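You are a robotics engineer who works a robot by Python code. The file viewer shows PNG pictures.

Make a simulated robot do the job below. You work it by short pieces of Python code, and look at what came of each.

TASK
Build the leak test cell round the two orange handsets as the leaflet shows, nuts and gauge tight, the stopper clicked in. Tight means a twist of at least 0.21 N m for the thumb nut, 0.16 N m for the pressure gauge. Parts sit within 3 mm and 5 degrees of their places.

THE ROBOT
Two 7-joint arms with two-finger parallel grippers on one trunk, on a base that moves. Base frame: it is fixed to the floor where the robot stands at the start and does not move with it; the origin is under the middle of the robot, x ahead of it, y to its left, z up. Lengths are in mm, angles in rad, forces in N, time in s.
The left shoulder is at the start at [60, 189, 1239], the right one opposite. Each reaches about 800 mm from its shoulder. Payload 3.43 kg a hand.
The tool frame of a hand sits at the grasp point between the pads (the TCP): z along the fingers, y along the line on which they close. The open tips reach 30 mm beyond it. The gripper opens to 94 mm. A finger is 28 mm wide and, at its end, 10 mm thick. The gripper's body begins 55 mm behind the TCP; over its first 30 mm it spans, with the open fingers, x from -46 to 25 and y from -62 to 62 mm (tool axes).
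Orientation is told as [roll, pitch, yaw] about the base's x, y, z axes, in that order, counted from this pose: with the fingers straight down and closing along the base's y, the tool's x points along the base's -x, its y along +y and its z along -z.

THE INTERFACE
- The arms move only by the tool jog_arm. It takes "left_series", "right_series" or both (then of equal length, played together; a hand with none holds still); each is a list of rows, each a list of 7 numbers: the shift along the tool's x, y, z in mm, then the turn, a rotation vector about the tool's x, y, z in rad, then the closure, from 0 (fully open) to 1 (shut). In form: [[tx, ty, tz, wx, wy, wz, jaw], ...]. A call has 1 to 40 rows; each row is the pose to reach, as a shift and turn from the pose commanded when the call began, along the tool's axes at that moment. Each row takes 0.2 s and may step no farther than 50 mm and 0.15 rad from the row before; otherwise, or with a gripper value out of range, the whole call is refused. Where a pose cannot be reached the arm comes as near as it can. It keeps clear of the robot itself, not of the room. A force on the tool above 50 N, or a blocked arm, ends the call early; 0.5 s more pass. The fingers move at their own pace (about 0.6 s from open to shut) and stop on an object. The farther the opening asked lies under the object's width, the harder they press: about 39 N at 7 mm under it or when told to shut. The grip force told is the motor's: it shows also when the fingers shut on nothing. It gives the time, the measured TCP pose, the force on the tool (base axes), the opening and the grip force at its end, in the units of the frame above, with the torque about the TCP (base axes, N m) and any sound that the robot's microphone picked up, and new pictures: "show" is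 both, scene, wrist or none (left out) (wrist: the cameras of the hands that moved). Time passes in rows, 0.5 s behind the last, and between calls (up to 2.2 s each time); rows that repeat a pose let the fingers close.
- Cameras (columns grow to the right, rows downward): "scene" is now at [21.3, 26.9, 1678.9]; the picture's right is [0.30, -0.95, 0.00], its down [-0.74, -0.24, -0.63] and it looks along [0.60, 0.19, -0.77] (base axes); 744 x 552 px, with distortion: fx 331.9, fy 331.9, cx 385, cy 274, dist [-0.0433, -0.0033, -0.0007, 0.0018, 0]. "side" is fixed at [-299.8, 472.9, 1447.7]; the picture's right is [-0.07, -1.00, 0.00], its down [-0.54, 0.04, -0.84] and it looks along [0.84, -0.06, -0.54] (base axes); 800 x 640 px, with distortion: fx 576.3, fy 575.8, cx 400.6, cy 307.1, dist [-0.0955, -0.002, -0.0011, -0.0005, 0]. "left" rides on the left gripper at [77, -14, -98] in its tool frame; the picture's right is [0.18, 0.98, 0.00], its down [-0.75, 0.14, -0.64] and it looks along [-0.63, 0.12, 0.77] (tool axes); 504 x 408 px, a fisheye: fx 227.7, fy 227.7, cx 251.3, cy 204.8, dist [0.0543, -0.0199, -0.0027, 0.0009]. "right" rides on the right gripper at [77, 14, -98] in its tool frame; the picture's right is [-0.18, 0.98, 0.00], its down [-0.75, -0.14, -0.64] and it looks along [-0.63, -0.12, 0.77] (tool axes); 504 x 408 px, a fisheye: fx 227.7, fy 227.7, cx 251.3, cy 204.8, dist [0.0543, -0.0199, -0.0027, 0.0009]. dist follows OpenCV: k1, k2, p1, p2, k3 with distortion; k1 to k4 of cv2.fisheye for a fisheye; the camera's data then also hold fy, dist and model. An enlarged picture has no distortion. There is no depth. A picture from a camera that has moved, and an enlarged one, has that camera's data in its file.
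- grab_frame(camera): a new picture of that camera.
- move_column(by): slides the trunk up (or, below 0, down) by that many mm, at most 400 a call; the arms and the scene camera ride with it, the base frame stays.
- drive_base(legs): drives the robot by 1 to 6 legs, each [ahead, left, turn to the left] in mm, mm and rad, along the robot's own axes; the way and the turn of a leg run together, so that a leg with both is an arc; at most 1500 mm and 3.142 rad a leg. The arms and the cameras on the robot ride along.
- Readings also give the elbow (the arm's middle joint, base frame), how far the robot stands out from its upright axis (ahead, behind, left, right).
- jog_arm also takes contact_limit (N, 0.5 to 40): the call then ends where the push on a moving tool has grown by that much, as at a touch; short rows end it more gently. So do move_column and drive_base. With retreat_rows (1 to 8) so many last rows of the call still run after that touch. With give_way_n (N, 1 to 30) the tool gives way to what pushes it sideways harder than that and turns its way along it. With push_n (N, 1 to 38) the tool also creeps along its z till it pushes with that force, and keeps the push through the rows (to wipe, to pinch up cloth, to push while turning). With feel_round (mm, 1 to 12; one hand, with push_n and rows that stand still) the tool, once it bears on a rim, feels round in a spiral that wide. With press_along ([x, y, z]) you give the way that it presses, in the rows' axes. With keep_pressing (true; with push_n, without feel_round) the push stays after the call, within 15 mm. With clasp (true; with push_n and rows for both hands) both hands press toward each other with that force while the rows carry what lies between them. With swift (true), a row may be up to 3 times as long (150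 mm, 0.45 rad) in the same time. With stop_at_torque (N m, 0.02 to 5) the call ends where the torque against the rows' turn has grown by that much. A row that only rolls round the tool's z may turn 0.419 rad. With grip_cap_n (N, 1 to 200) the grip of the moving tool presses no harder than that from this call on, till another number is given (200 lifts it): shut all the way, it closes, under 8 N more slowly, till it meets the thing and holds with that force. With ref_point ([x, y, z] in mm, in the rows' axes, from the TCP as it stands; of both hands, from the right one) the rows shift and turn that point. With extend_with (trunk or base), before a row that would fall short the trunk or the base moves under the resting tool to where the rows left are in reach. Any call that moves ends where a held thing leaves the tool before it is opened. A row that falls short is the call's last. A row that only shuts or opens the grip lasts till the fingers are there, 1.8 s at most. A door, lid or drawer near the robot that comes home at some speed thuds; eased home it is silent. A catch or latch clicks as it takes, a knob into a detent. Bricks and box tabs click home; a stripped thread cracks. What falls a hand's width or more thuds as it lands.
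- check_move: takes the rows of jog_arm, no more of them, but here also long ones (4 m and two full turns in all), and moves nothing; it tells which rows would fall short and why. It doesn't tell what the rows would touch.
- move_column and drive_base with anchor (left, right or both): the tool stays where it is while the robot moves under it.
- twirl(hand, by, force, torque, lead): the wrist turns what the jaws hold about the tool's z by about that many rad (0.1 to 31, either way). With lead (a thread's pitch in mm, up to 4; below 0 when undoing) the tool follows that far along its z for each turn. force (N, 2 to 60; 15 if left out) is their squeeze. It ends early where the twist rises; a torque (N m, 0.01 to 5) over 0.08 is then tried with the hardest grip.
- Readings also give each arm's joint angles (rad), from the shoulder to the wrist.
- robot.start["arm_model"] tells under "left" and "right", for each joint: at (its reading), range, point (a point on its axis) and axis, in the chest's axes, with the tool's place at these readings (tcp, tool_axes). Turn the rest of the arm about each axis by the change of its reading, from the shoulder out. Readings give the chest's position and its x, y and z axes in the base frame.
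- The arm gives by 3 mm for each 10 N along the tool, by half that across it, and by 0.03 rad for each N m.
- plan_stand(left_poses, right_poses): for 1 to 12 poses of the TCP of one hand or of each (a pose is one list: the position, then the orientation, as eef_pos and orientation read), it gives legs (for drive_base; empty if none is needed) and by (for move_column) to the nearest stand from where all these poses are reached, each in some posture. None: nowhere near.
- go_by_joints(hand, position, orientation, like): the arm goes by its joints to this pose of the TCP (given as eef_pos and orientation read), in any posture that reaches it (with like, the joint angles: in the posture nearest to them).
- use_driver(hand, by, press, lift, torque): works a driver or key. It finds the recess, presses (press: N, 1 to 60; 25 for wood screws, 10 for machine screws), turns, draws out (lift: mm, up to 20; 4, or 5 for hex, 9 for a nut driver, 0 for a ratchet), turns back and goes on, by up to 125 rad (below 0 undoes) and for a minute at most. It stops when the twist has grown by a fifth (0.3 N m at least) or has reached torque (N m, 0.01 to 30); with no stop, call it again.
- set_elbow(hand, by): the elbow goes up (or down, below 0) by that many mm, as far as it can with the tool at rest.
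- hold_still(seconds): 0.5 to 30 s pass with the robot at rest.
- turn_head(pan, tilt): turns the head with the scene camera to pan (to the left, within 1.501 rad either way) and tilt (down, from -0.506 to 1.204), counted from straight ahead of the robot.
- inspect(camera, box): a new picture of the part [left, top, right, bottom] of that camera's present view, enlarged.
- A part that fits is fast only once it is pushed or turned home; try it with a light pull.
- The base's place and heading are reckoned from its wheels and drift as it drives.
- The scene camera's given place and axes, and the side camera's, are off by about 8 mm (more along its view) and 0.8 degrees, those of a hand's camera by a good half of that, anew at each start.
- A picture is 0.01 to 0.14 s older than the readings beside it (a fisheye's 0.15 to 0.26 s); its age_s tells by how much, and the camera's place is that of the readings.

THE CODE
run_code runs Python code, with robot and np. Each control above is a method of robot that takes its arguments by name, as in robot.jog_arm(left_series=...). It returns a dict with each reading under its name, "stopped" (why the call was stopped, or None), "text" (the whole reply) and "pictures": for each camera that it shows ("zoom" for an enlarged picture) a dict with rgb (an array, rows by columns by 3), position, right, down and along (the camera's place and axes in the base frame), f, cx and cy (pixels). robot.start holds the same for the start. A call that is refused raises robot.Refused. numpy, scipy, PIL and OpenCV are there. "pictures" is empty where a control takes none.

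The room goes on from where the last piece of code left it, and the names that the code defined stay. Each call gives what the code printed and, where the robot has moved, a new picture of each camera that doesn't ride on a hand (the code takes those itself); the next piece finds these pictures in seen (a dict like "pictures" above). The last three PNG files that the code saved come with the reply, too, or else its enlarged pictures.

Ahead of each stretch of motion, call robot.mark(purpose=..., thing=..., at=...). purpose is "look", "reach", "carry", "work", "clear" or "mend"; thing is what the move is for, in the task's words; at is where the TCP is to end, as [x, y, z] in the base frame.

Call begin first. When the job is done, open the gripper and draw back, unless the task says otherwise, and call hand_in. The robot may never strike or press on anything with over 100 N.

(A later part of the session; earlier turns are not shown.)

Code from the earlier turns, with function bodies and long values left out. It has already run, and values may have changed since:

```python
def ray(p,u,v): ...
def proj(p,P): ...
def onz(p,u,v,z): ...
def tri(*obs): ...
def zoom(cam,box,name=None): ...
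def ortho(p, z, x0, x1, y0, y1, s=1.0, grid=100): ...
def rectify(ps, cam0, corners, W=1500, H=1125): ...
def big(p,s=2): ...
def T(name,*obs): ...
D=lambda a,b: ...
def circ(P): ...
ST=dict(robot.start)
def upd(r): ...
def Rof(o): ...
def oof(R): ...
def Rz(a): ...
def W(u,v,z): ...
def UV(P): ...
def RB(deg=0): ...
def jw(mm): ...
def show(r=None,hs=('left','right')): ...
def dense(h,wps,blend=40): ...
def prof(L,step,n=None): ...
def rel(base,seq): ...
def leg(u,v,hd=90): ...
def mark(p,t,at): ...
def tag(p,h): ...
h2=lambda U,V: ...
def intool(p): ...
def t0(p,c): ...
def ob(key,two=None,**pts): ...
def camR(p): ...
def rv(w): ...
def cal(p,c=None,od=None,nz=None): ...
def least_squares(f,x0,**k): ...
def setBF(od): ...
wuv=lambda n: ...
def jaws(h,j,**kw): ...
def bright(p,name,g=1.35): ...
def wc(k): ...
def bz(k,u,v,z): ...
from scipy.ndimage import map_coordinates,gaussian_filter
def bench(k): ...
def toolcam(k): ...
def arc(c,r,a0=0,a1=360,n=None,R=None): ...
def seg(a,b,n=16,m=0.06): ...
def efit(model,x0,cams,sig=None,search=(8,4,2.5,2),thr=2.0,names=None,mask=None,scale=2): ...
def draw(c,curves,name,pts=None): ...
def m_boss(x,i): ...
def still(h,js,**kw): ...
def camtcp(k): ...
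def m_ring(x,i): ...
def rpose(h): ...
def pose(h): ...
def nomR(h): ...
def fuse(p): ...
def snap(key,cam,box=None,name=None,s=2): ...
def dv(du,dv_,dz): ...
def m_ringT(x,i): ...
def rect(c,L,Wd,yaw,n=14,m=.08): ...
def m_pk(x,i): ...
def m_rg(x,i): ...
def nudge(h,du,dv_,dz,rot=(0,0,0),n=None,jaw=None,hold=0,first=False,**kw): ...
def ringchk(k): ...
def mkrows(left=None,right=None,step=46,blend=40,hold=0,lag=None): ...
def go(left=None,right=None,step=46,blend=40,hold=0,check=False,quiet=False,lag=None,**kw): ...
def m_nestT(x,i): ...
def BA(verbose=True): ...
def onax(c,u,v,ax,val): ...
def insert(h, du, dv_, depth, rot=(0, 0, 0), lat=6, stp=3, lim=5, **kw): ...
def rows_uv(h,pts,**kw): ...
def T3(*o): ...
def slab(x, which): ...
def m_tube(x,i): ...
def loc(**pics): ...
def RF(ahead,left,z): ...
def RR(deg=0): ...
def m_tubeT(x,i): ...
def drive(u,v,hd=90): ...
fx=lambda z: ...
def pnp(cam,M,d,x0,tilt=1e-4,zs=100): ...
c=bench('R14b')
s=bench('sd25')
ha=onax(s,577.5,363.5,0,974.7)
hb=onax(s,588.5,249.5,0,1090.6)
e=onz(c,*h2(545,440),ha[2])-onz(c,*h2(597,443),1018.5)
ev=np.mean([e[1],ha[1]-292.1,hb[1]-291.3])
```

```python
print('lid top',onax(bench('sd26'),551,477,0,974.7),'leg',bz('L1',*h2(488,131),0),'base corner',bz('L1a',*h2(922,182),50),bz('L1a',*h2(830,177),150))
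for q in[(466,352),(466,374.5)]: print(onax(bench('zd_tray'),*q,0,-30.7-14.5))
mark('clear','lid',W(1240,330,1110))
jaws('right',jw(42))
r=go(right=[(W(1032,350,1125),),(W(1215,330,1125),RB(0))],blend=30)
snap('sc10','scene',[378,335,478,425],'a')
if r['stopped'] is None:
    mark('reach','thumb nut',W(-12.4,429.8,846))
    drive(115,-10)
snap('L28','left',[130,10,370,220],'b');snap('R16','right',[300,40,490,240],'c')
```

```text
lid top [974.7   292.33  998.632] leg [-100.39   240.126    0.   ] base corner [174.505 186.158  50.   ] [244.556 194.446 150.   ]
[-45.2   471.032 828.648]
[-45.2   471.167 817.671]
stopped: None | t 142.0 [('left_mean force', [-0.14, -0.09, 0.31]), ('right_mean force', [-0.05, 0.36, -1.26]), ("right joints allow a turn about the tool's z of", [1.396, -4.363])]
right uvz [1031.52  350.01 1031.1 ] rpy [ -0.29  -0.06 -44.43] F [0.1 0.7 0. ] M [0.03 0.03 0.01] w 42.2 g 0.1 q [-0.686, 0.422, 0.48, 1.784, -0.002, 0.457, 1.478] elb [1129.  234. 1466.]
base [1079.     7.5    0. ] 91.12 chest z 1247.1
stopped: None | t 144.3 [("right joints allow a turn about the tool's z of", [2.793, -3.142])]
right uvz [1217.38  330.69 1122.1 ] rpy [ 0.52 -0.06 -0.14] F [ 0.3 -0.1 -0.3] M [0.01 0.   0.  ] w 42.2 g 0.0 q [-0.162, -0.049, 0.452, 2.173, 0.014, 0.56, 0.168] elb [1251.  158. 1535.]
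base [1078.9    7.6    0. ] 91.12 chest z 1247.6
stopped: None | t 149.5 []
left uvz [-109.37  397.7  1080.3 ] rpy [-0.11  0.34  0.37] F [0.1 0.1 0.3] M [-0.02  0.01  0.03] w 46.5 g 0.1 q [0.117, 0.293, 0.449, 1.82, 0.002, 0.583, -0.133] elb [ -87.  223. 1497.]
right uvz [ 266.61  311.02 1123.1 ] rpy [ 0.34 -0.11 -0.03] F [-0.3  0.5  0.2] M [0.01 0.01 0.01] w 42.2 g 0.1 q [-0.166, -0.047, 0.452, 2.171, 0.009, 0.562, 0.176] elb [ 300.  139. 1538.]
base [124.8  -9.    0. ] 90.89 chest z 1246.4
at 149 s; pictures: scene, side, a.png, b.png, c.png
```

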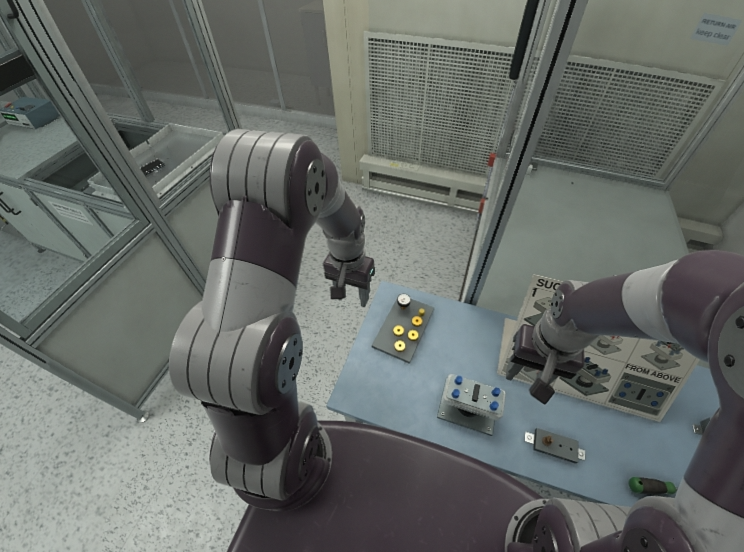

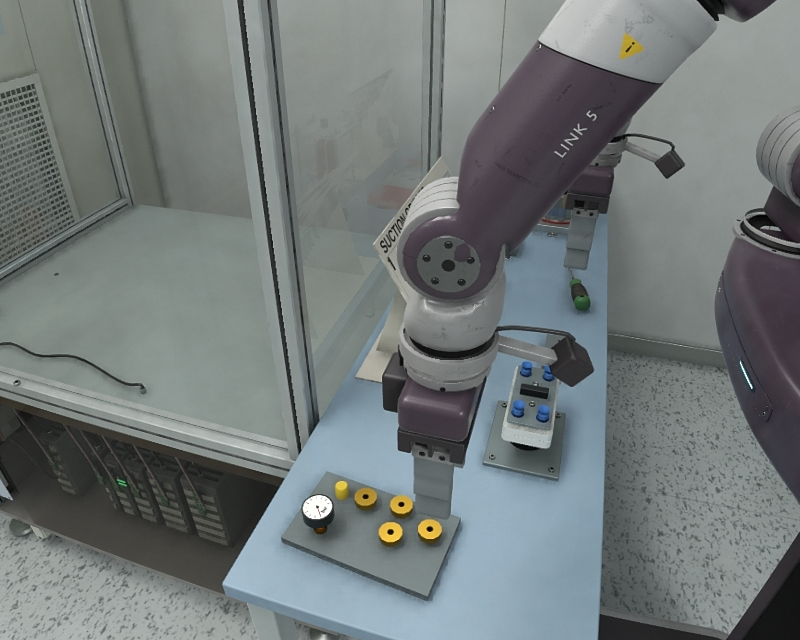

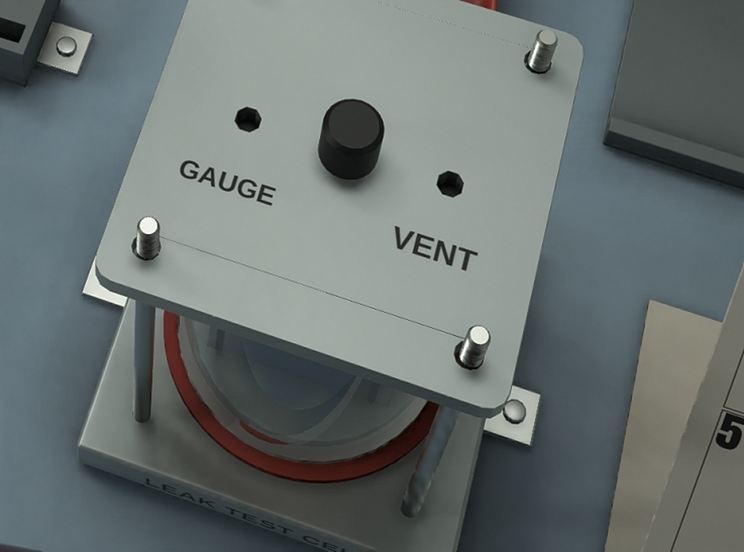

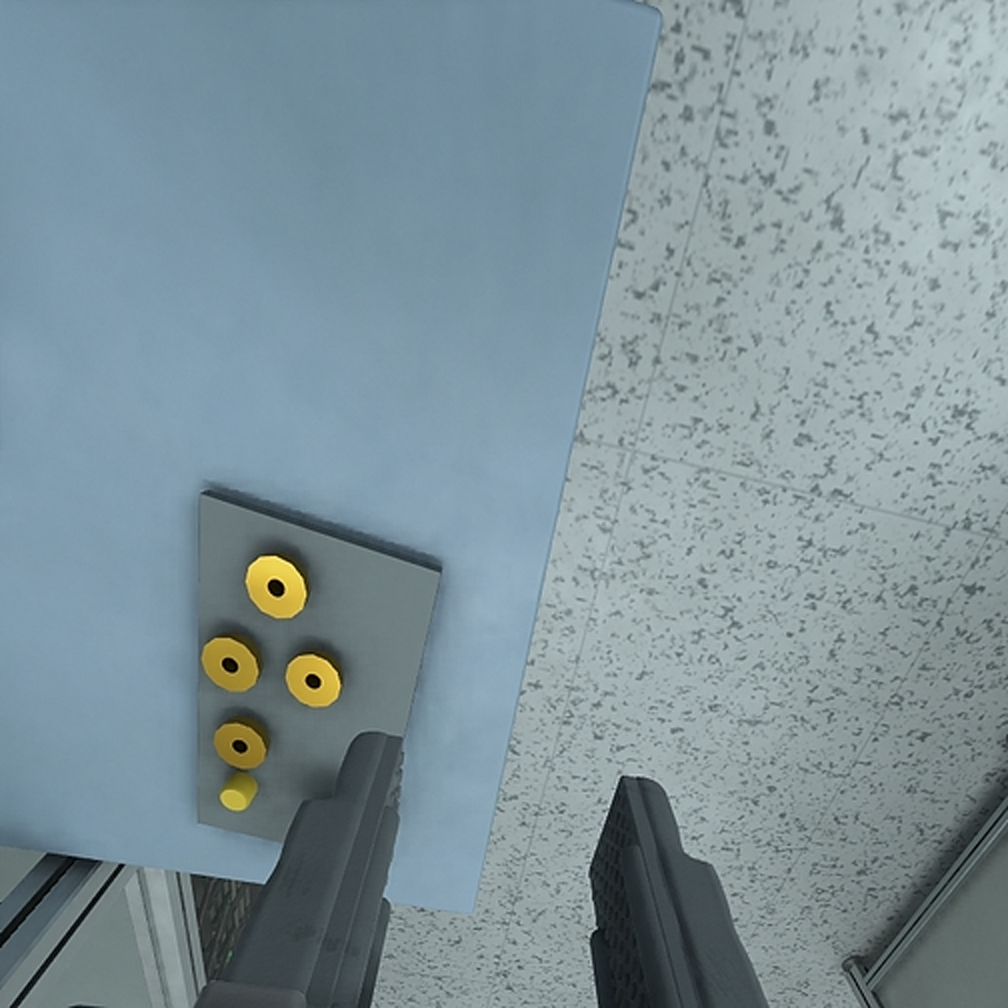

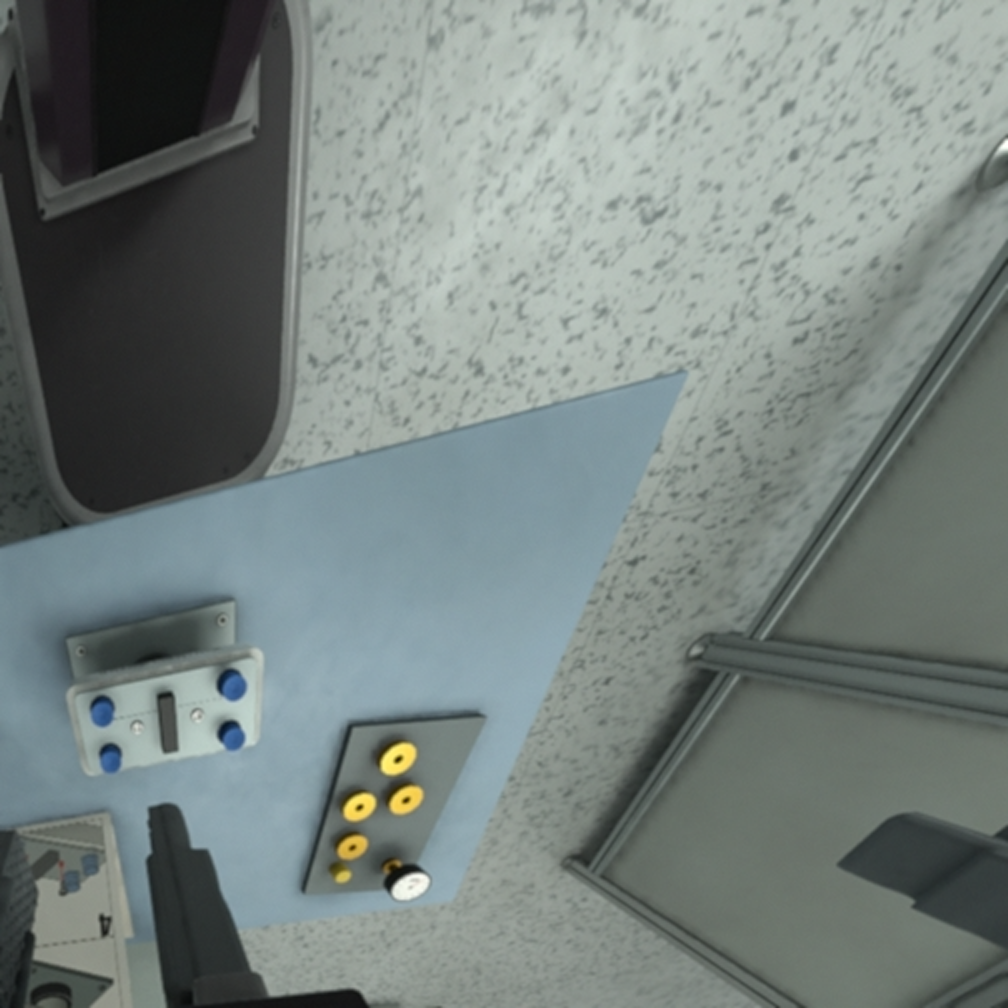

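```python
loc(L28=dict(nut1=(275.5,587.5),nut2=(313,681),nut3=(230,664.5),nut4=(239.5,746),td=(200,492),ta=(442,572),tc=(198,822)),R16=dict(nut1=(398,759),nut2=(406,800),nut3=(359.5,807),nut4=(352.5,847),s1=(222,620),ta=(486,716)))
snap('sd27','side',[345,478,450,555],'a')
def gon(c,r,ph,ks=range(12),R=None,n=5):
    out=[]
    for k in ks:
        a=np.radians(ph+30*k);nrm=np.array([np.cos(a),np.sin(a),0]);t=np.array([-np.sin(a),np.cos(a),0])*r*np.tan(np.pi/12)
        s=seg(nrm*r-t,nrm*r+t,n,.18);out.append(np.array(c)+(s if R is None else s@R.T))
    return out
NUT={}
import io,contextlib
def quiet(f,*a,**k):
    b=io.StringIO()
    with contextlib.redirect_stdout(b): x=f(*a,**k)
    return x,b.getvalue()
for n in('nut1','nut2','nut3','nut4'):
    best=[]
    for ph in(-10,0,10):
        x,tx=quiet(efit,lambda x,i:gon(x[:3],x[3],x[4])+gon(x[:3]-[0,0,x[5]],x[3],x[4],range(5,9)),[*wuv(n),14.6,ph,11.5],[bench('sd27')],sig=[9,9,.001,9,30,9],search=(4,3,2))
        best.append((float(tx.split('med px')[1].split()[0]),list(x)))
    NUT[n]=np.array(min(best)[1]);print(n,min(best)[0],NUT[n].round(2))
show()
```

```text
odo [ 3.051  0.43  -0.004] res [ 0.6 -0.1  0.3 -0.1  0.2 -0.1  0.3 -0.3  0.3  0.3 -0.5  0.1  0.1  0.  -0.5 -0.1 -0.4 -0.1 -0.5 -0.  -0.5  0.1 -0.4 -0.4  0.1  0. ]
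nut1 0.04 [-12.35 429.89 827.13  14.56  14.02  10.07]
nut2 0.0 [-30.59 475.63 827.13  14.61 -12.96  10.09]
nut3 0.07 [ 13.66 474.97 827.14  14.55  11.42  10.08]
nut4 0.05 [ 11.89 523.87 827.16  14.55  17.64  10.1 ]
left uvz [-124.99  398.06 1079.78] rpy [-0.06  0.3   0.13] F [0.1 0.1 0.3] M [-0.02  0.02  0.03] w 46.5 g 0.1 q [0.117, 0.293, 0.449, 1.82, 0.002, 0.583, -0.133] elb [-103.  223. 1497.]
right uvz [ 251.23  309.16 1123.06] rpy [ 0.31 -0.09 -0.28] F [-0.3  0.5  0.2] M [0.01 0.01 0.01] w 42.2 g 0.1 q [-0.166, -0.047, 0.452, 2.171, 0.009, 0.562, 0.176] elb [ 284.  137. 1538.]
base [108.2 -10.1   0. ] 90.63 chest z 1246.4
at 149 s; pictures: a.png
```

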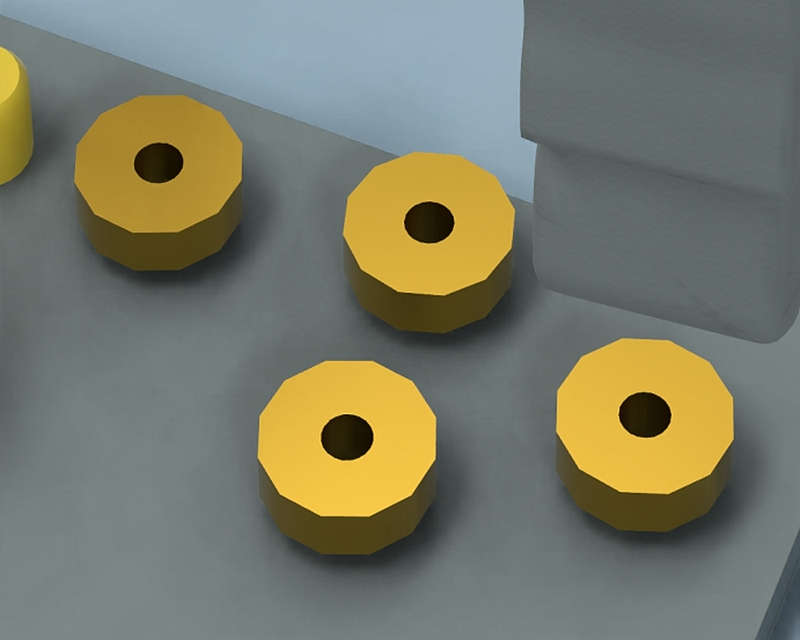

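```python
BOX={'left':[170,95,330,225],'right':[165,95,325,225]}
def nutfit(k,n,name=None):
    c=bench(k);x0=NUT[n];best=None
    # coarse: dark bore near the expected place
    uv=proj(c,x0[:3])[0];im=c['rgb'].astype(float);rr=np.linalg.norm(proj(c,x0[:3]+[4.3,0,0])[0]-uv)
    y=im[...,0]-im[...,2];s=gaussian_filter(y,rr*2.2)-gaussian_filter(y,rr*.5)
    Y,X=np.mgrid[:s.shape[0],:s.shape[1]];s[np.hypot(X-uv[0],Y-uv[1])>rr*1.6]=-1e9;j,i=np.unravel_index(s.argmax(),s.shape)
    c0=onz(c,i,j,x0[2])
    return efit(lambda x,i:gon(x,14.58,x0[4])+[arc(x,4.3,0,345,24)],c0,[c],sig=[9,9,.7],search=(4,3,2),names=name)
n='nut2';mark('reach','thumb nut',W(*NUT[n][:2],844))
r=go(left=[(W(*NUT[n][:2],930),RB(77),jw(42)),(W(*NUT[n][:2],872),)],hold=1)
snap('L29','left',BOX['left'],'a');x=nutfit('L29',n,'a');print(x-UV(pose('left')[0]))
```

```text
stopped: None | t 152.6 [("left joints allow a turn about the tool's z of", [4.363, -1.396])]
left uvz [-30.84 475.2  871.2 ] rpy [ 0.17  0.17 77.06] F [ 0.4 -0.4 -0.3] M [-0.03 -0.04 -0.01] w 43.9 g 0.1 q [-0.126, 1.007, 0.471, 1.267, 0.007, 0.396, 1.447] elb [ -48.  336. 1314.]
base [108.2 -10.1   0. ] 90.63 chest z 1246.4
fit [-32.77 476.4  828.36] n 84 med px 0.08 sd [0.1  0.02 0.17]
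[ -1.797   1.062 -42.444]
at 153 s; pictures: scene, side, a.png
```

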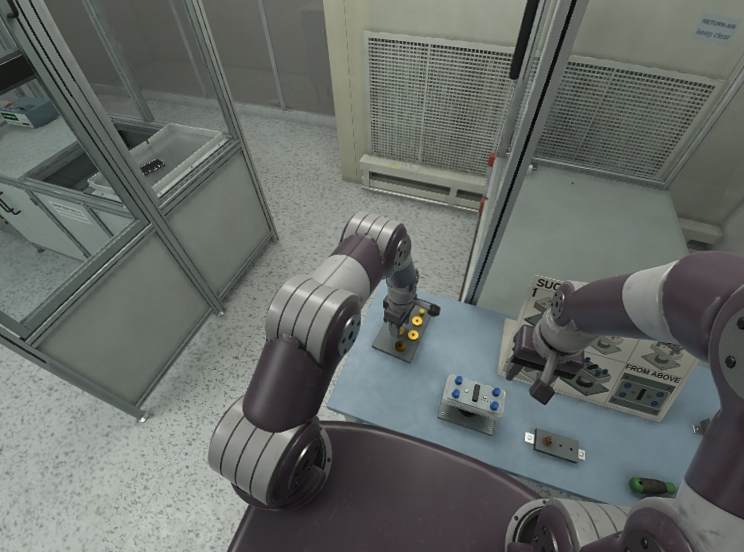

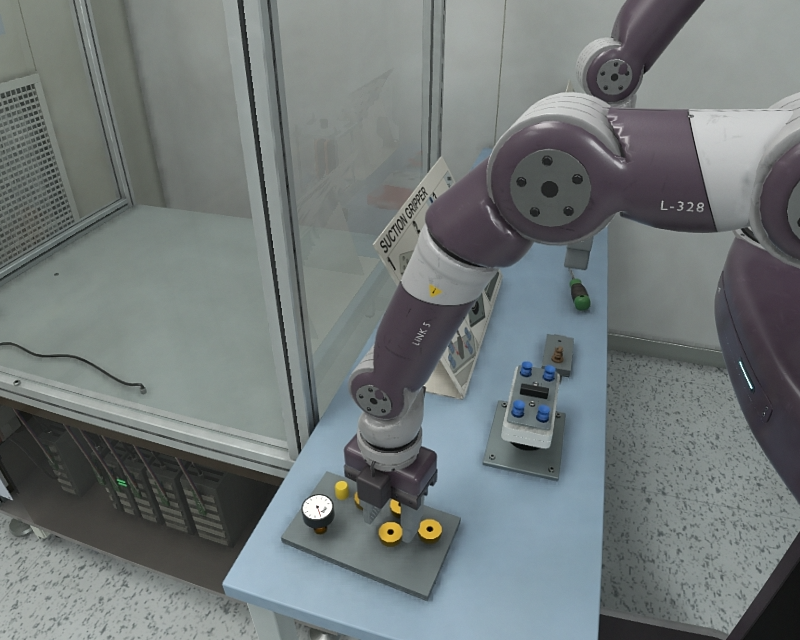

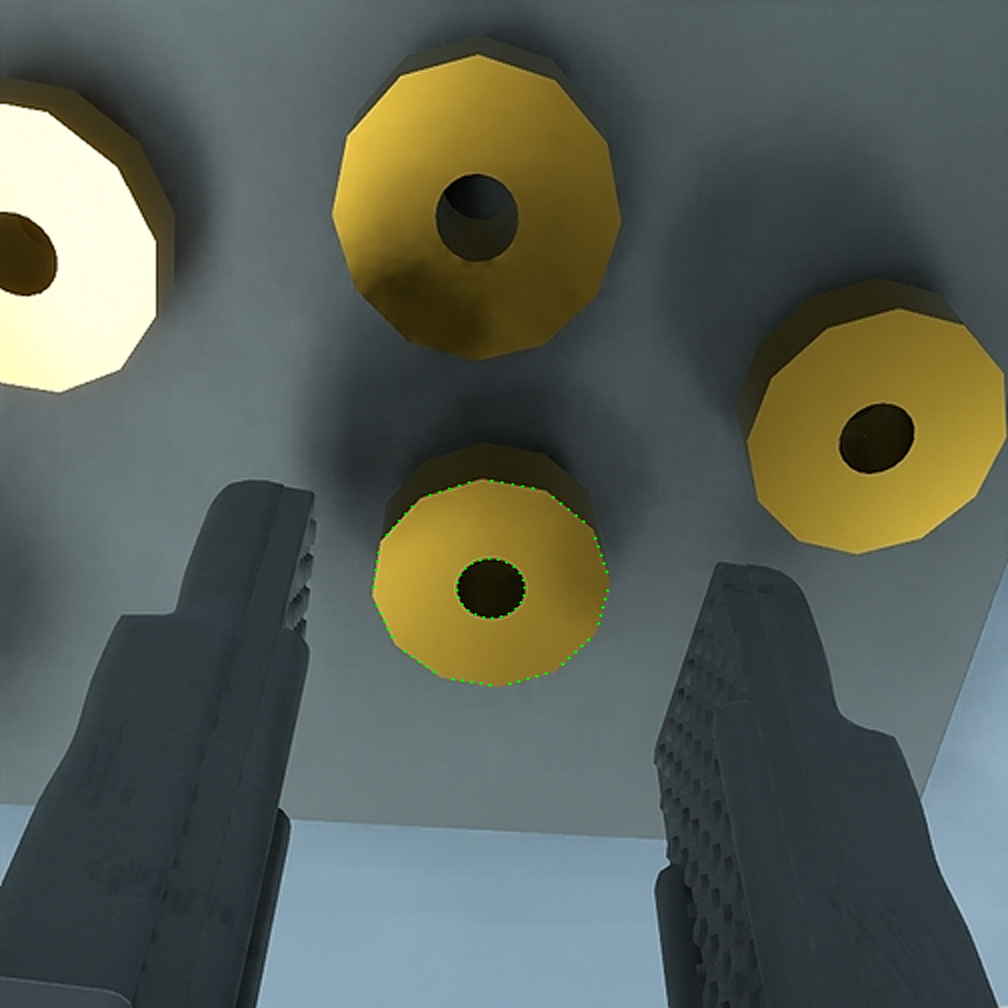

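```python
def picknut(h,n,x,key):
    e=x-UV(pose(h)[0])
    nudge(h,e[0]*.8,e[1]*.8,e[2]+18,n=3,first=True,jaw=jw(38),hold=1)
    snap(key+'a',h,BOX[h]);NUT[n][:2]=x[:2];x=nutfit(key+'a',n,'a');e=x-UV(pose(h)[0]);print('left to go',e)
    assert np.linalg.norm(e[:2])<3
    if np.linalg.norm(e[:2])>0.5: rows_uv(h,[(e[0]*.8,e[1]*.8,0,jw(34))])
    jaws(h,1.0)
    snap(key+'b',h,BOX[h]);return nutT(key+'b','b')
def nutT(k,name=None,x0=(0,0,18,0)):
    return efit(lambda x,i:gon(x[:3],14.58,x[3],[0,1,2,4,5,6,7,8,10,11])+[arc(x[:3],4.3,0,345,24)],x0,[toolcam(k)],search=(7,4,3,2),names=name)
NT={}
NT['left']=picknut('left','nut2',x,'L30')
snap('sd28','side',[335,470,450,560],'c')
```

```text
stopped: None | t 153.7 [("left joints allow a turn about the tool's z of", [4.363, -1.571])]
left uvz [-31.94 476.92 845.9 ] rpy [ 0.17  0.17 77.06] F [-0.7 -0.1 -1. ] M [-0.03  0.01 -0.02] w 37.6 g 0.0 q [-0.12, 1.082, 0.466, 1.211, 0.009, 0.384, 1.443] elb [ -47.  344. 1290.]
base [108.2 -10.1   0. ] 90.63 chest z 1247.6
fit [-32.02 476.34 826.4 ] n 84 med px 0.09 sd [0.09 0.02 0.13]
left to go [  0.745  -0.155 -19.585]
stopped: None | t 154.5 [("left joints allow a turn about the tool's z of", [4.363, -1.571])]
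left uvz [-31.84 475.57 847.1 ] rpy [-0.11 -0.11 77.12] F [ 0.4  0.3 -0.3] M [0.02 0.02 0.02] w 33.7 g 0.1 q [-0.124, 1.075, 0.471, 1.218, -0.002, 0.372, 1.456] elb [ -45.  346. 1291.]
base [108.2 -10.1   0. ] 90.63 chest z 1247.6
stopped: None | t 155.1 [('left_mean force', [0.03, 0.19, -0.15]), ('right_mean force', [0.34, 0.15, -0.14]), ("left joints allow a turn about the tool's z of", [4.363, -1.571])]
left uvz [-31.53 475.58 847.2 ] rpy [-0.11 -0.11 77.12] F [-0.2 -0.4 -0.3] M [ 0.01 -0.04 -0.03] w 27.8 g 39.0 q [-0.126, 1.075, 0.471, 1.218, -0.002, 0.374, 1.456] elb [ -45.  346. 1291.]
base [108.2 -10.1   0. ] 90.63 chest z 1247.6
fit [-0.28 -0.18 19.97  0.58] n 71 med px 0.06 sd [0.11 0.03 0.16 0.62]
at 155 s; pictures: scene, side, a.png, b.png, c.png
```

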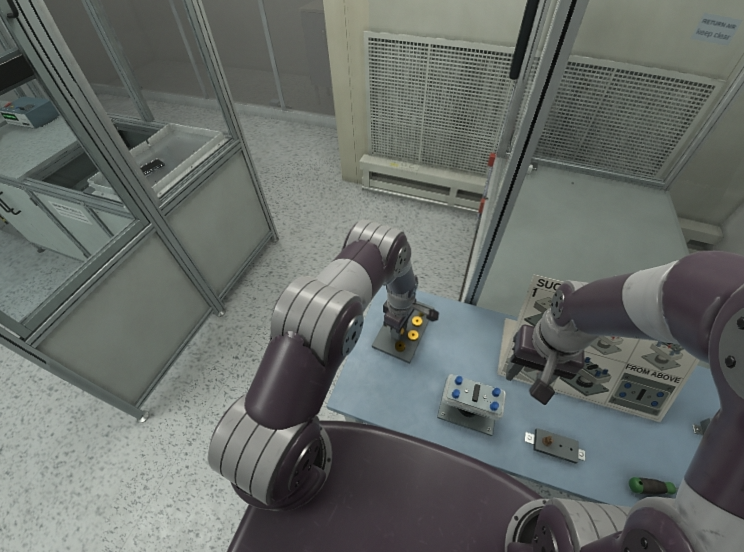

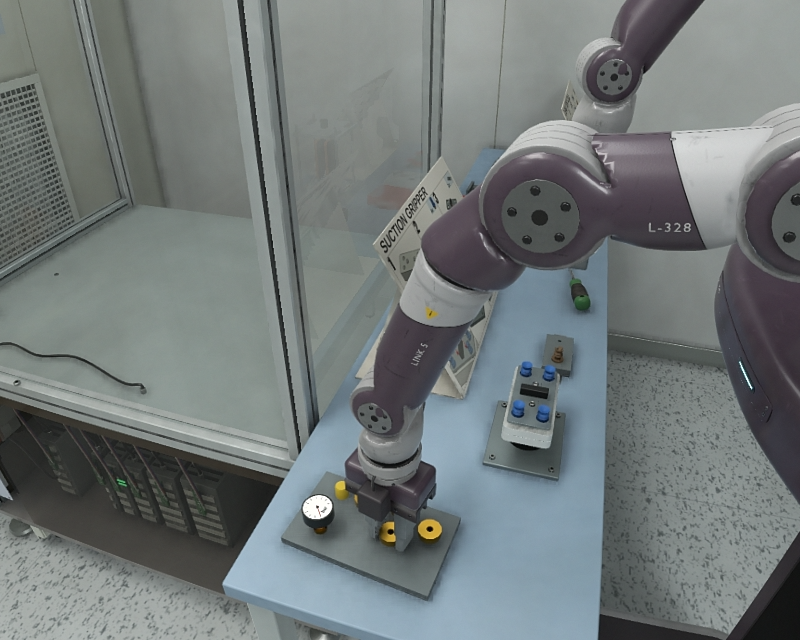

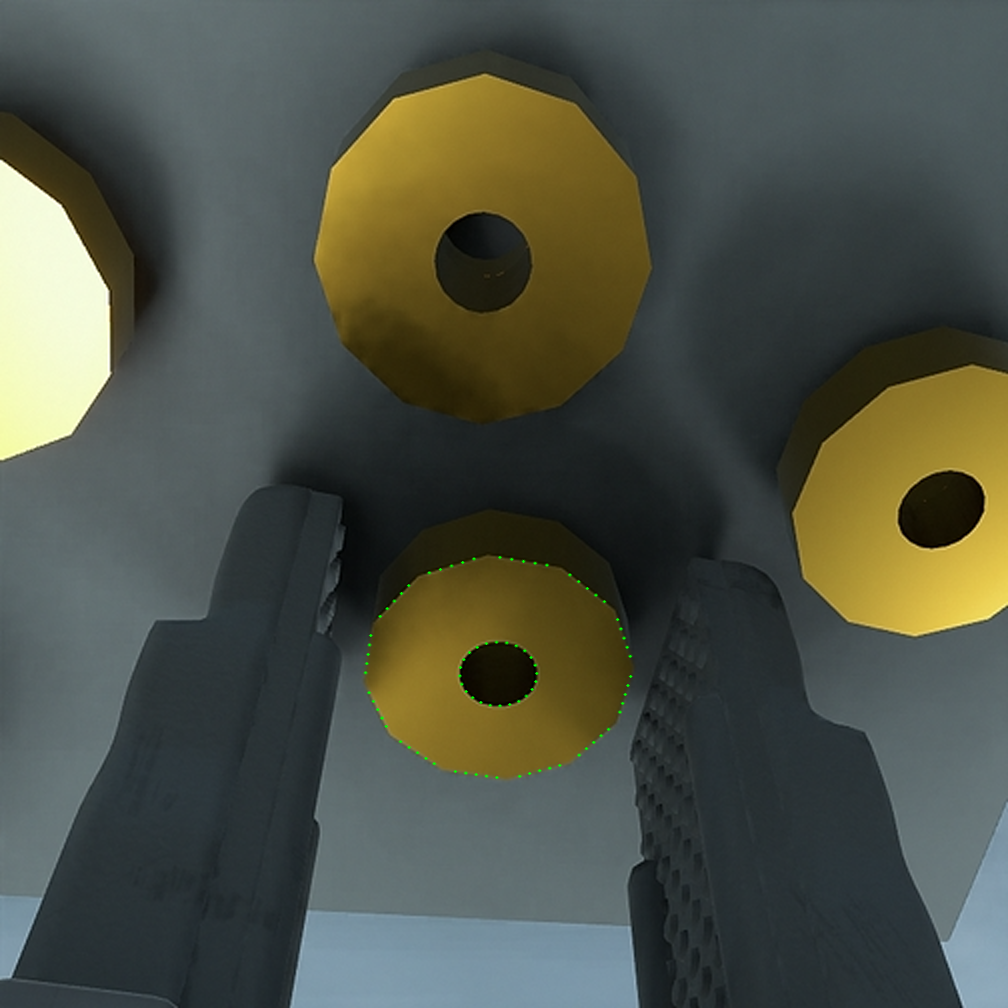

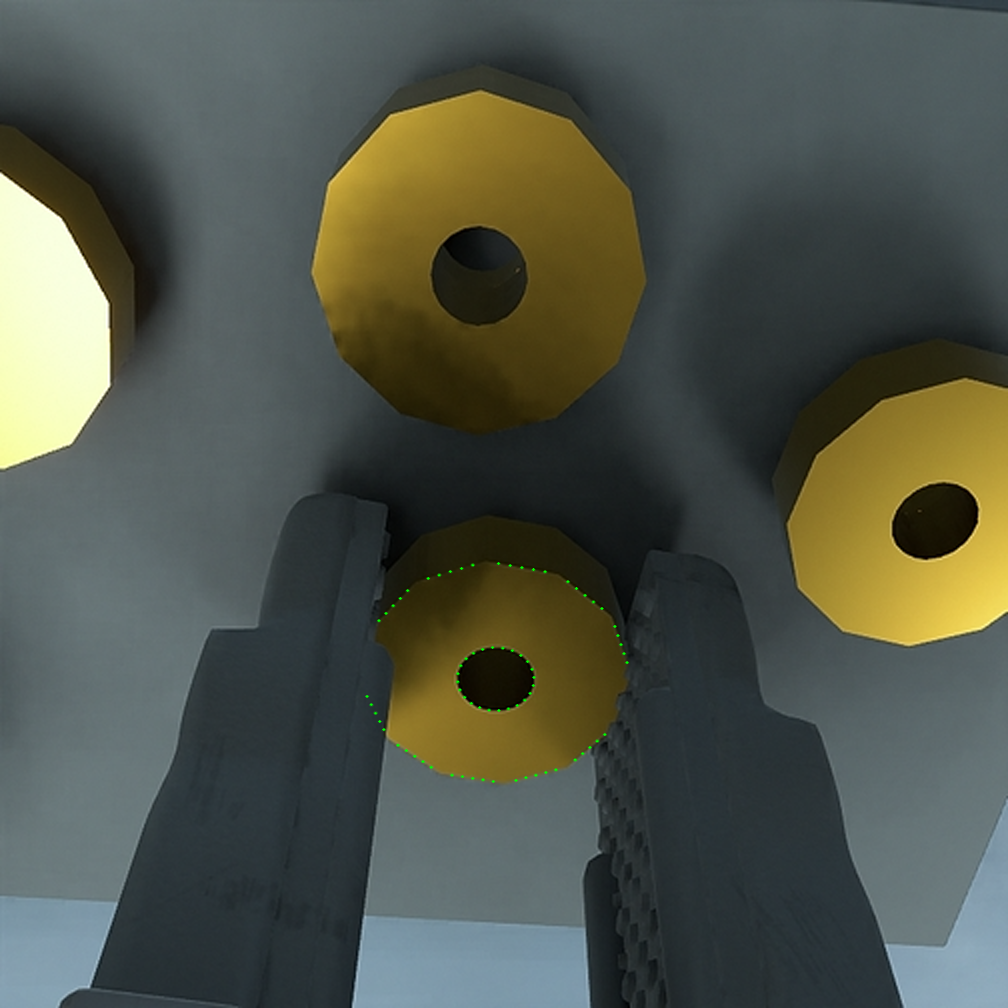

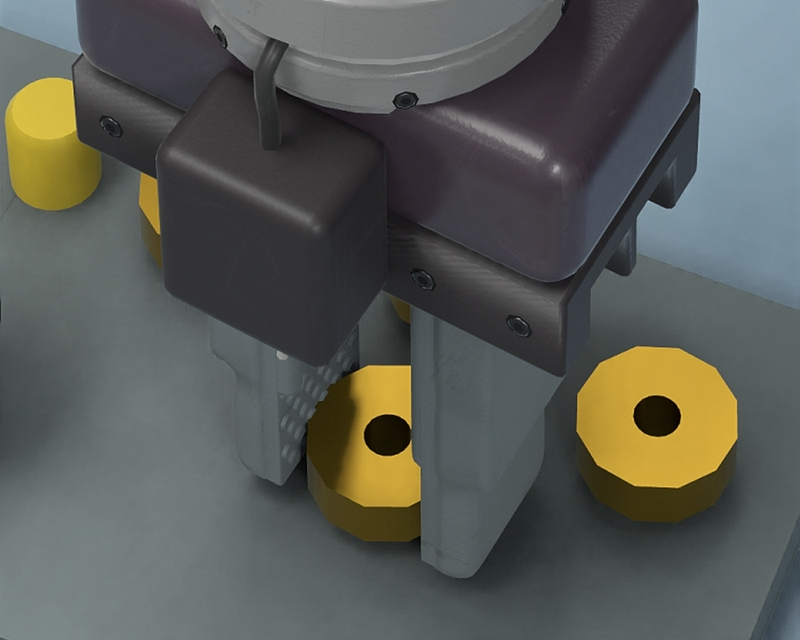

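```python
mark('carry','thumb nut',W(*wuv('rFL')[:2],1054))
p,R=pose('left')
r=go(left=[(p+[0,0,70],),(W(-215,400,1090),)],blend=30)
assert r['stopped'] is None and ST['left_grip_width']>25
n='nut1';mark('reach','thumb nut',W(*NUT[n][:2],846))
r=go(right=[(W(100,390,1040),),(W(*NUT[n][:2],930),RB(14)),(W(*NUT[n][:2],872),)],blend=60,hold=1)
snap('R17','right',BOX['right'],'a');x=nutfit('R17',n,'a');print(x-UV(pose('right')[0]))
```

```text
stopped: None | t 157.5 [("left joints allow a turn about the tool's z of", [3.84, -1.92])]
left uvz [-215.69  400.89 1092.7 ] rpy [-0.11  0.   77.12] F [-0.   0.9 -1.3] M [0.01 0.01 0.02] w 27.8 g 38.6 q [0.351, 0.333, 0.426, 1.719, 0.003, 0.658, 0.976] elb [-144.  218. 1488.]
base [108.2 -10.1   0. ] 90.63 chest z 1247.3
stopped: None | t 160.3 [("right joints allow a turn about the tool's z of", [2.443, -3.316])]
right uvz [-12.29 430.38 874.  ] rpy [ 0.11  0.   14.2 ] F [ 0.8 -0.6 -0.6] M [0.01 0.   0.01] w 42.2 g 0.1 q [-0.672, 1.18, 0.326, 1.037, 0.003, 0.595, 0.435] elb [ 105.  291. 1284.]
base [108.2 -10.1   0. ] 90.63 chest z 1247.3
fit [-14.23 429.7  828.98] n 84 med px 0.11 sd [0.02 0.09 0.16]
[ -1.547  -0.582 -44.491]
at 160 s; pictures: scene, side, a.png
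```

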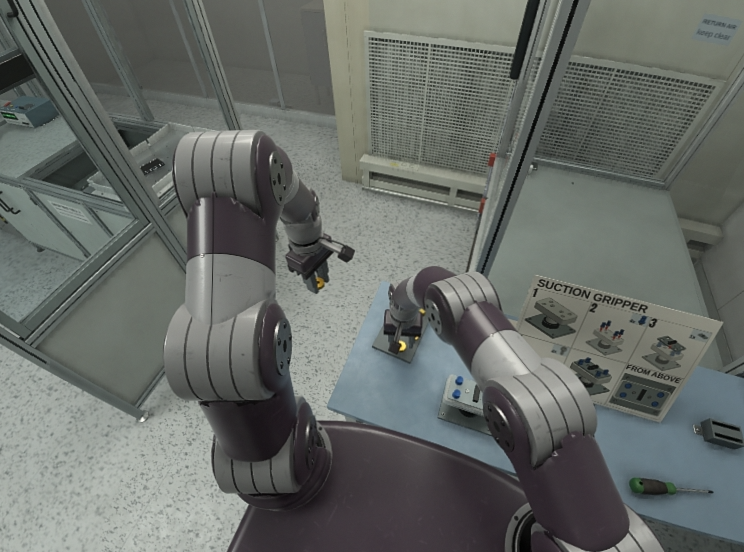

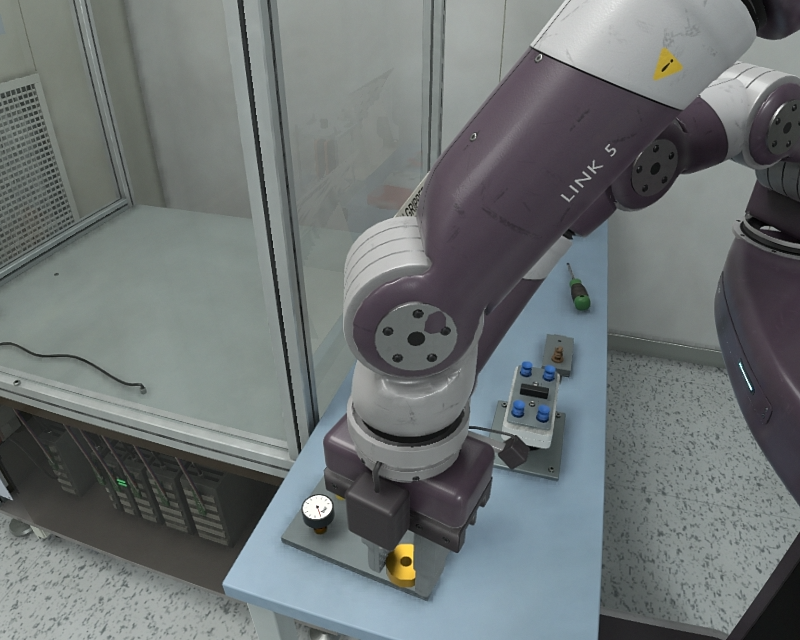

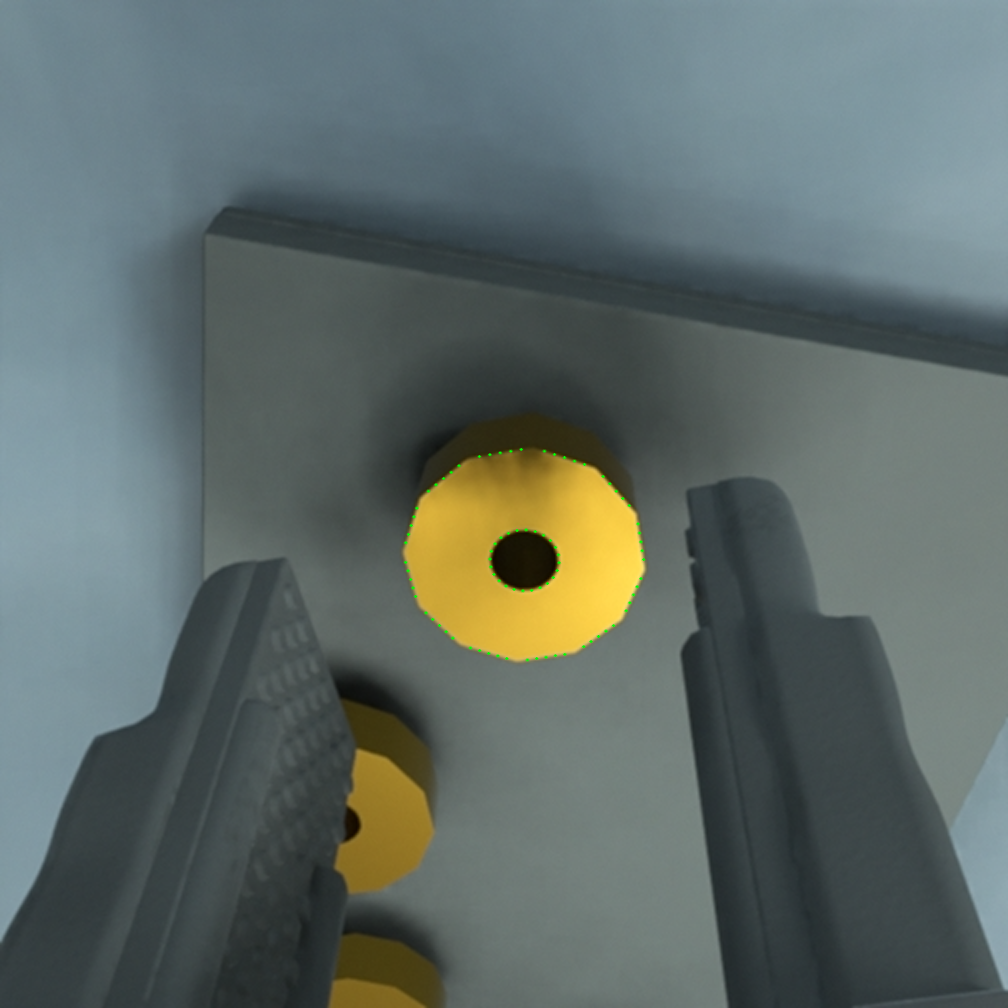

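```python
def atz(k,x,z):
    c=bench(k);return onz(c,*proj(c,x)[0],z)
def picknut(h,n,x,key):
    e=x-UV(pose(h)[0])
    nudge(h,e[0]*.8,e[1]*.8,e[2]+18,n=3,first=True,jaw=jw(38),hold=1)
    snap(key+'a',h,BOX[h]);NUT[n][:2]=x[:2];x=nutfit(key+'a',n,'a');x=atz(key+'a',x,(x[2]+827.1)/2);e=x-UV(pose(h)[0]);print('left to go',e)
    assert np.linalg.norm(e[:2])<3
    if abs((pose(h)[1].T@dv(e[0],e[1],0))[0])>0.45 or np.linalg.norm(e[:2])>1.2: rows_uv(h,[(e[0]*.8,e[1]*.8,0,jw(34))])
    jaws(h,1.0)
    snap(key+'b',h,BOX[h]);return nutT(key+'b','b')
NT['right']=picknut('right','nut1',atz('R17',x,827.3),'R18')
```

```text
stopped: None | t 161.2 [("right joints allow a turn about the tool's z of", [2.443, -3.316])]
right uvz [-11.22 429.82 844.3 ] rpy [-0.    0.11 14.2 ] F [0.3 0.  0.4] M [ 0.02  0.04 -0.03] w 38.5 g 0.1 q [-0.672, 1.276, 0.312, 0.967, 0.003, 0.586, 0.436] elb [ 103.  289. 1259.]
base [108.2 -10.1   0. ] 90.63 chest z 1247.3
fit [-12.84 430.33 826.54] n 84 med px 0.15 sd [0.02 0.09 0.13]
left to go [ -0.635   0.51  -17.839]
stopped: None | t 161.8 [("right joints allow a turn about the tool's z of", [2.443, -3.316])]
right uvz [-13.74 428.85 843.8 ] rpy [-0.11  0.17 14.32] F [ 0.6 -1.4 -0.5] M [ 0.    0.02 -0.01] w 34.5 g 0.0 q [-0.674, 1.278, 0.311, 0.963, 0.003, 0.59, 0.438] elb [ 103.  289. 1259.]
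base [108.2 -10.1   0. ] 90.63 chest z 1247.3
stopped: None | t 162.4 [('left_mean force', [-0.04, -0.06, -0.68]), ('right_mean force', [0.12, -0.03, -0.06]), ("right joints allow a turn about the tool's z of", [2.443, -3.316])]
right uvz [-14.28 428.86 843.7 ] rpy [-0.11  0.29 14.32] F [ 0.5 -0.2  0.7] M [-0.02  0.   -0.03] w 27.8 g 39.2 q [-0.674, 1.281, 0.307, 0.96, 0.002, 0.595, 0.438] elb [ 103.  290. 1254.]
base [108.2 -10.1   0. ] 90.63 chest z 1247.3
fit [-0.76  0.02 16.47 -0.3 ] n 68 med px 0.24 sd [0.12 0.04 0.17 0.7 ]
at 162 s; pictures: scene, side, a.png, b.png
```

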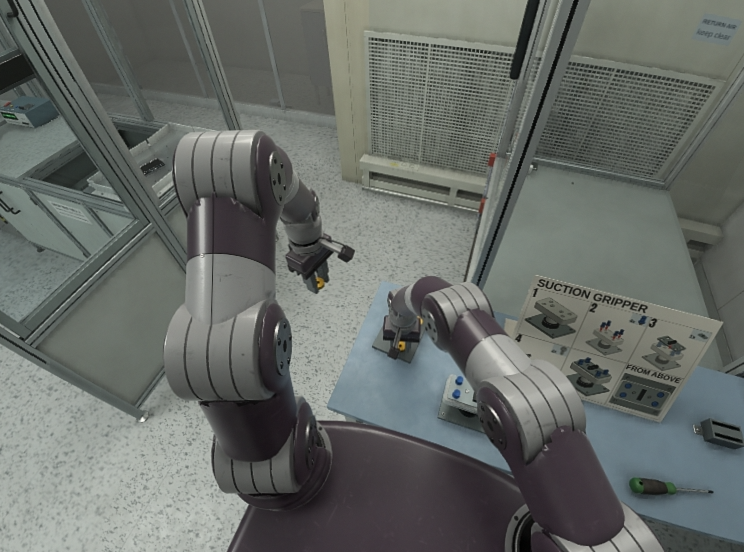

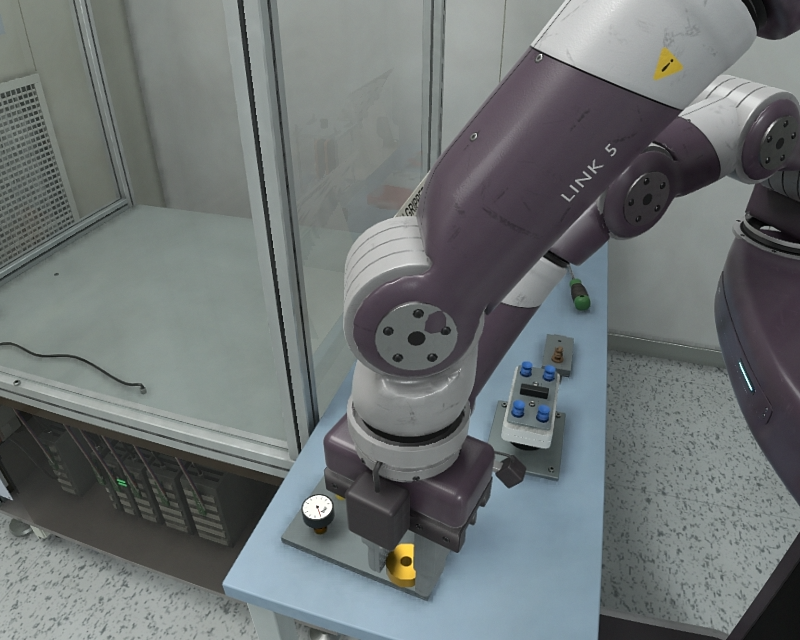

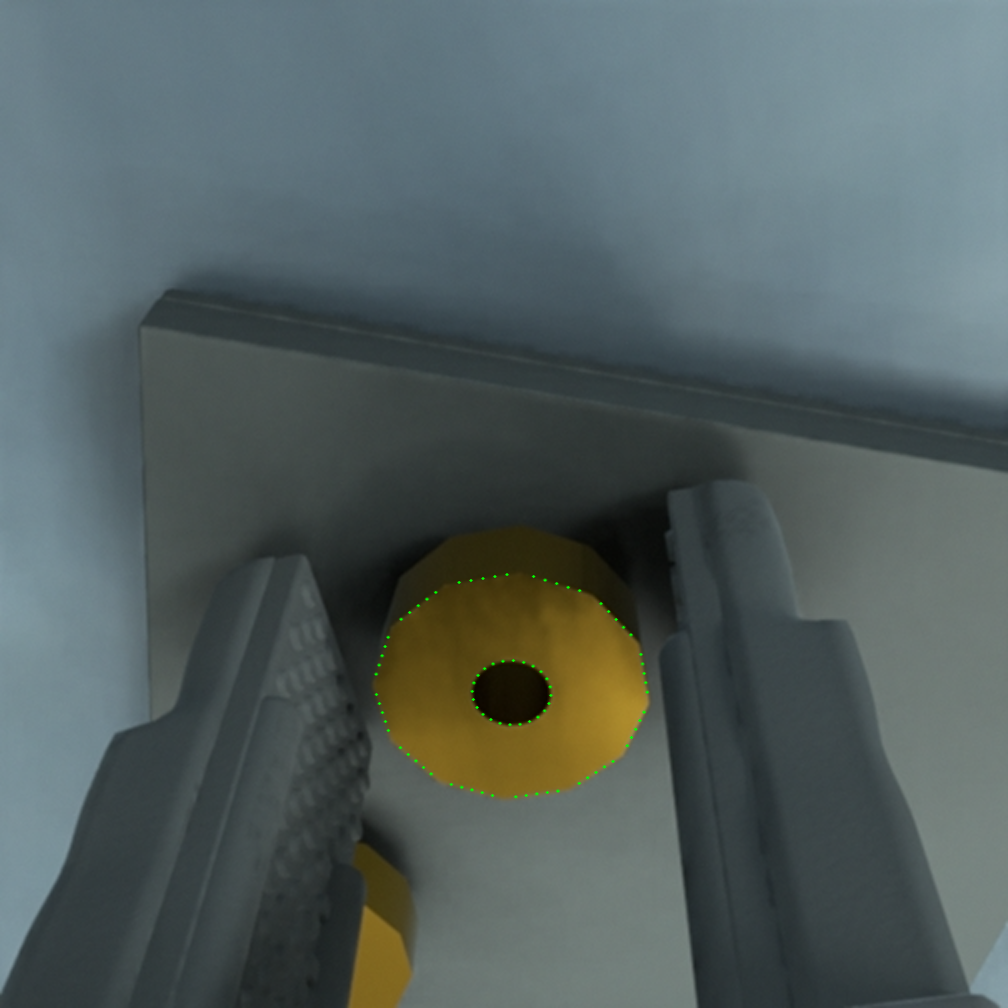

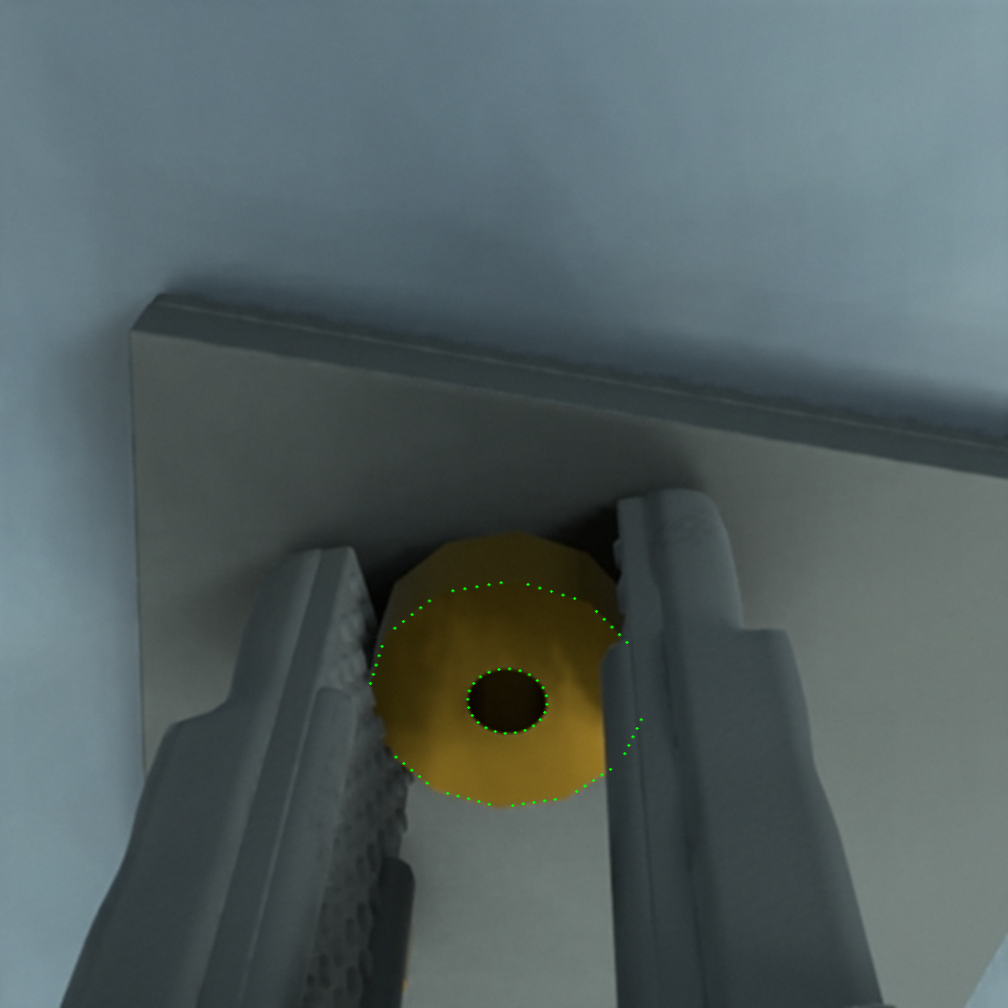

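```python
mark('carry','thumb nut',W(*wuv('rBR')[:2],1050))
p,R=pose('right')
r=go(right=[(p+[0,0,110],),(RF(316,-50,1100),RR(90))],blend=45)
assert r['stopped'] is None and ST['right_grip_width']>25
drive(1040,-25)
snap('R19','right',[110,20,390,250],'a');snap('sc11','scene',[385,310,505,420],'b');snap('sd29','side',[505,60,645,172],'c')
```

```text
stopped: None | t 166.2 [("right joints allow a turn about the tool's z of", [4.014, -1.92])]
right uvz [ 155.89  305.38 1099.  ] rpy [-0.4  -0.17 90.35] F [-0.   0.6 -0.7] M [ 0.02  0.02 -0.02] w 27.8 g 38.7 q [-0.499, 0.054, 0.508, 2.056, -0.003, 0.515, -1.061] elb [ 240.  157. 1524.]
base [108.2 -10.1   0. ] 90.63 chest z 1247.0
stopped: None | t 171.2 []
left uvz [ 707.46  396.34 1090.2 ] rpy [-0.23  0.11 77.23] F [-1.  -0.8 -1.3] M [-0.02  0.    0.01] w 27.6 g 39.4 q [0.349, 0.333, 0.426, 1.721, 0.003, 0.658, 0.977] elb [ 777.  215. 1491.]
right uvz [1077.78  301.85 1098.8 ] rpy [-0.4   0.06 90.69] F [-0.5  0.7 -0.6] M [0. 0. 0.] w 28.1 g 39.1 q [-0.497, 0.056, 0.508, 2.054, -0.003, 0.517, -1.061] elb [1164.  154. 1521.]
base [1038.5  -15.3    0. ] 91.2 chest z 1246.8
at 171 s; pictures: scene, side, a.png, b.png, c.png
```

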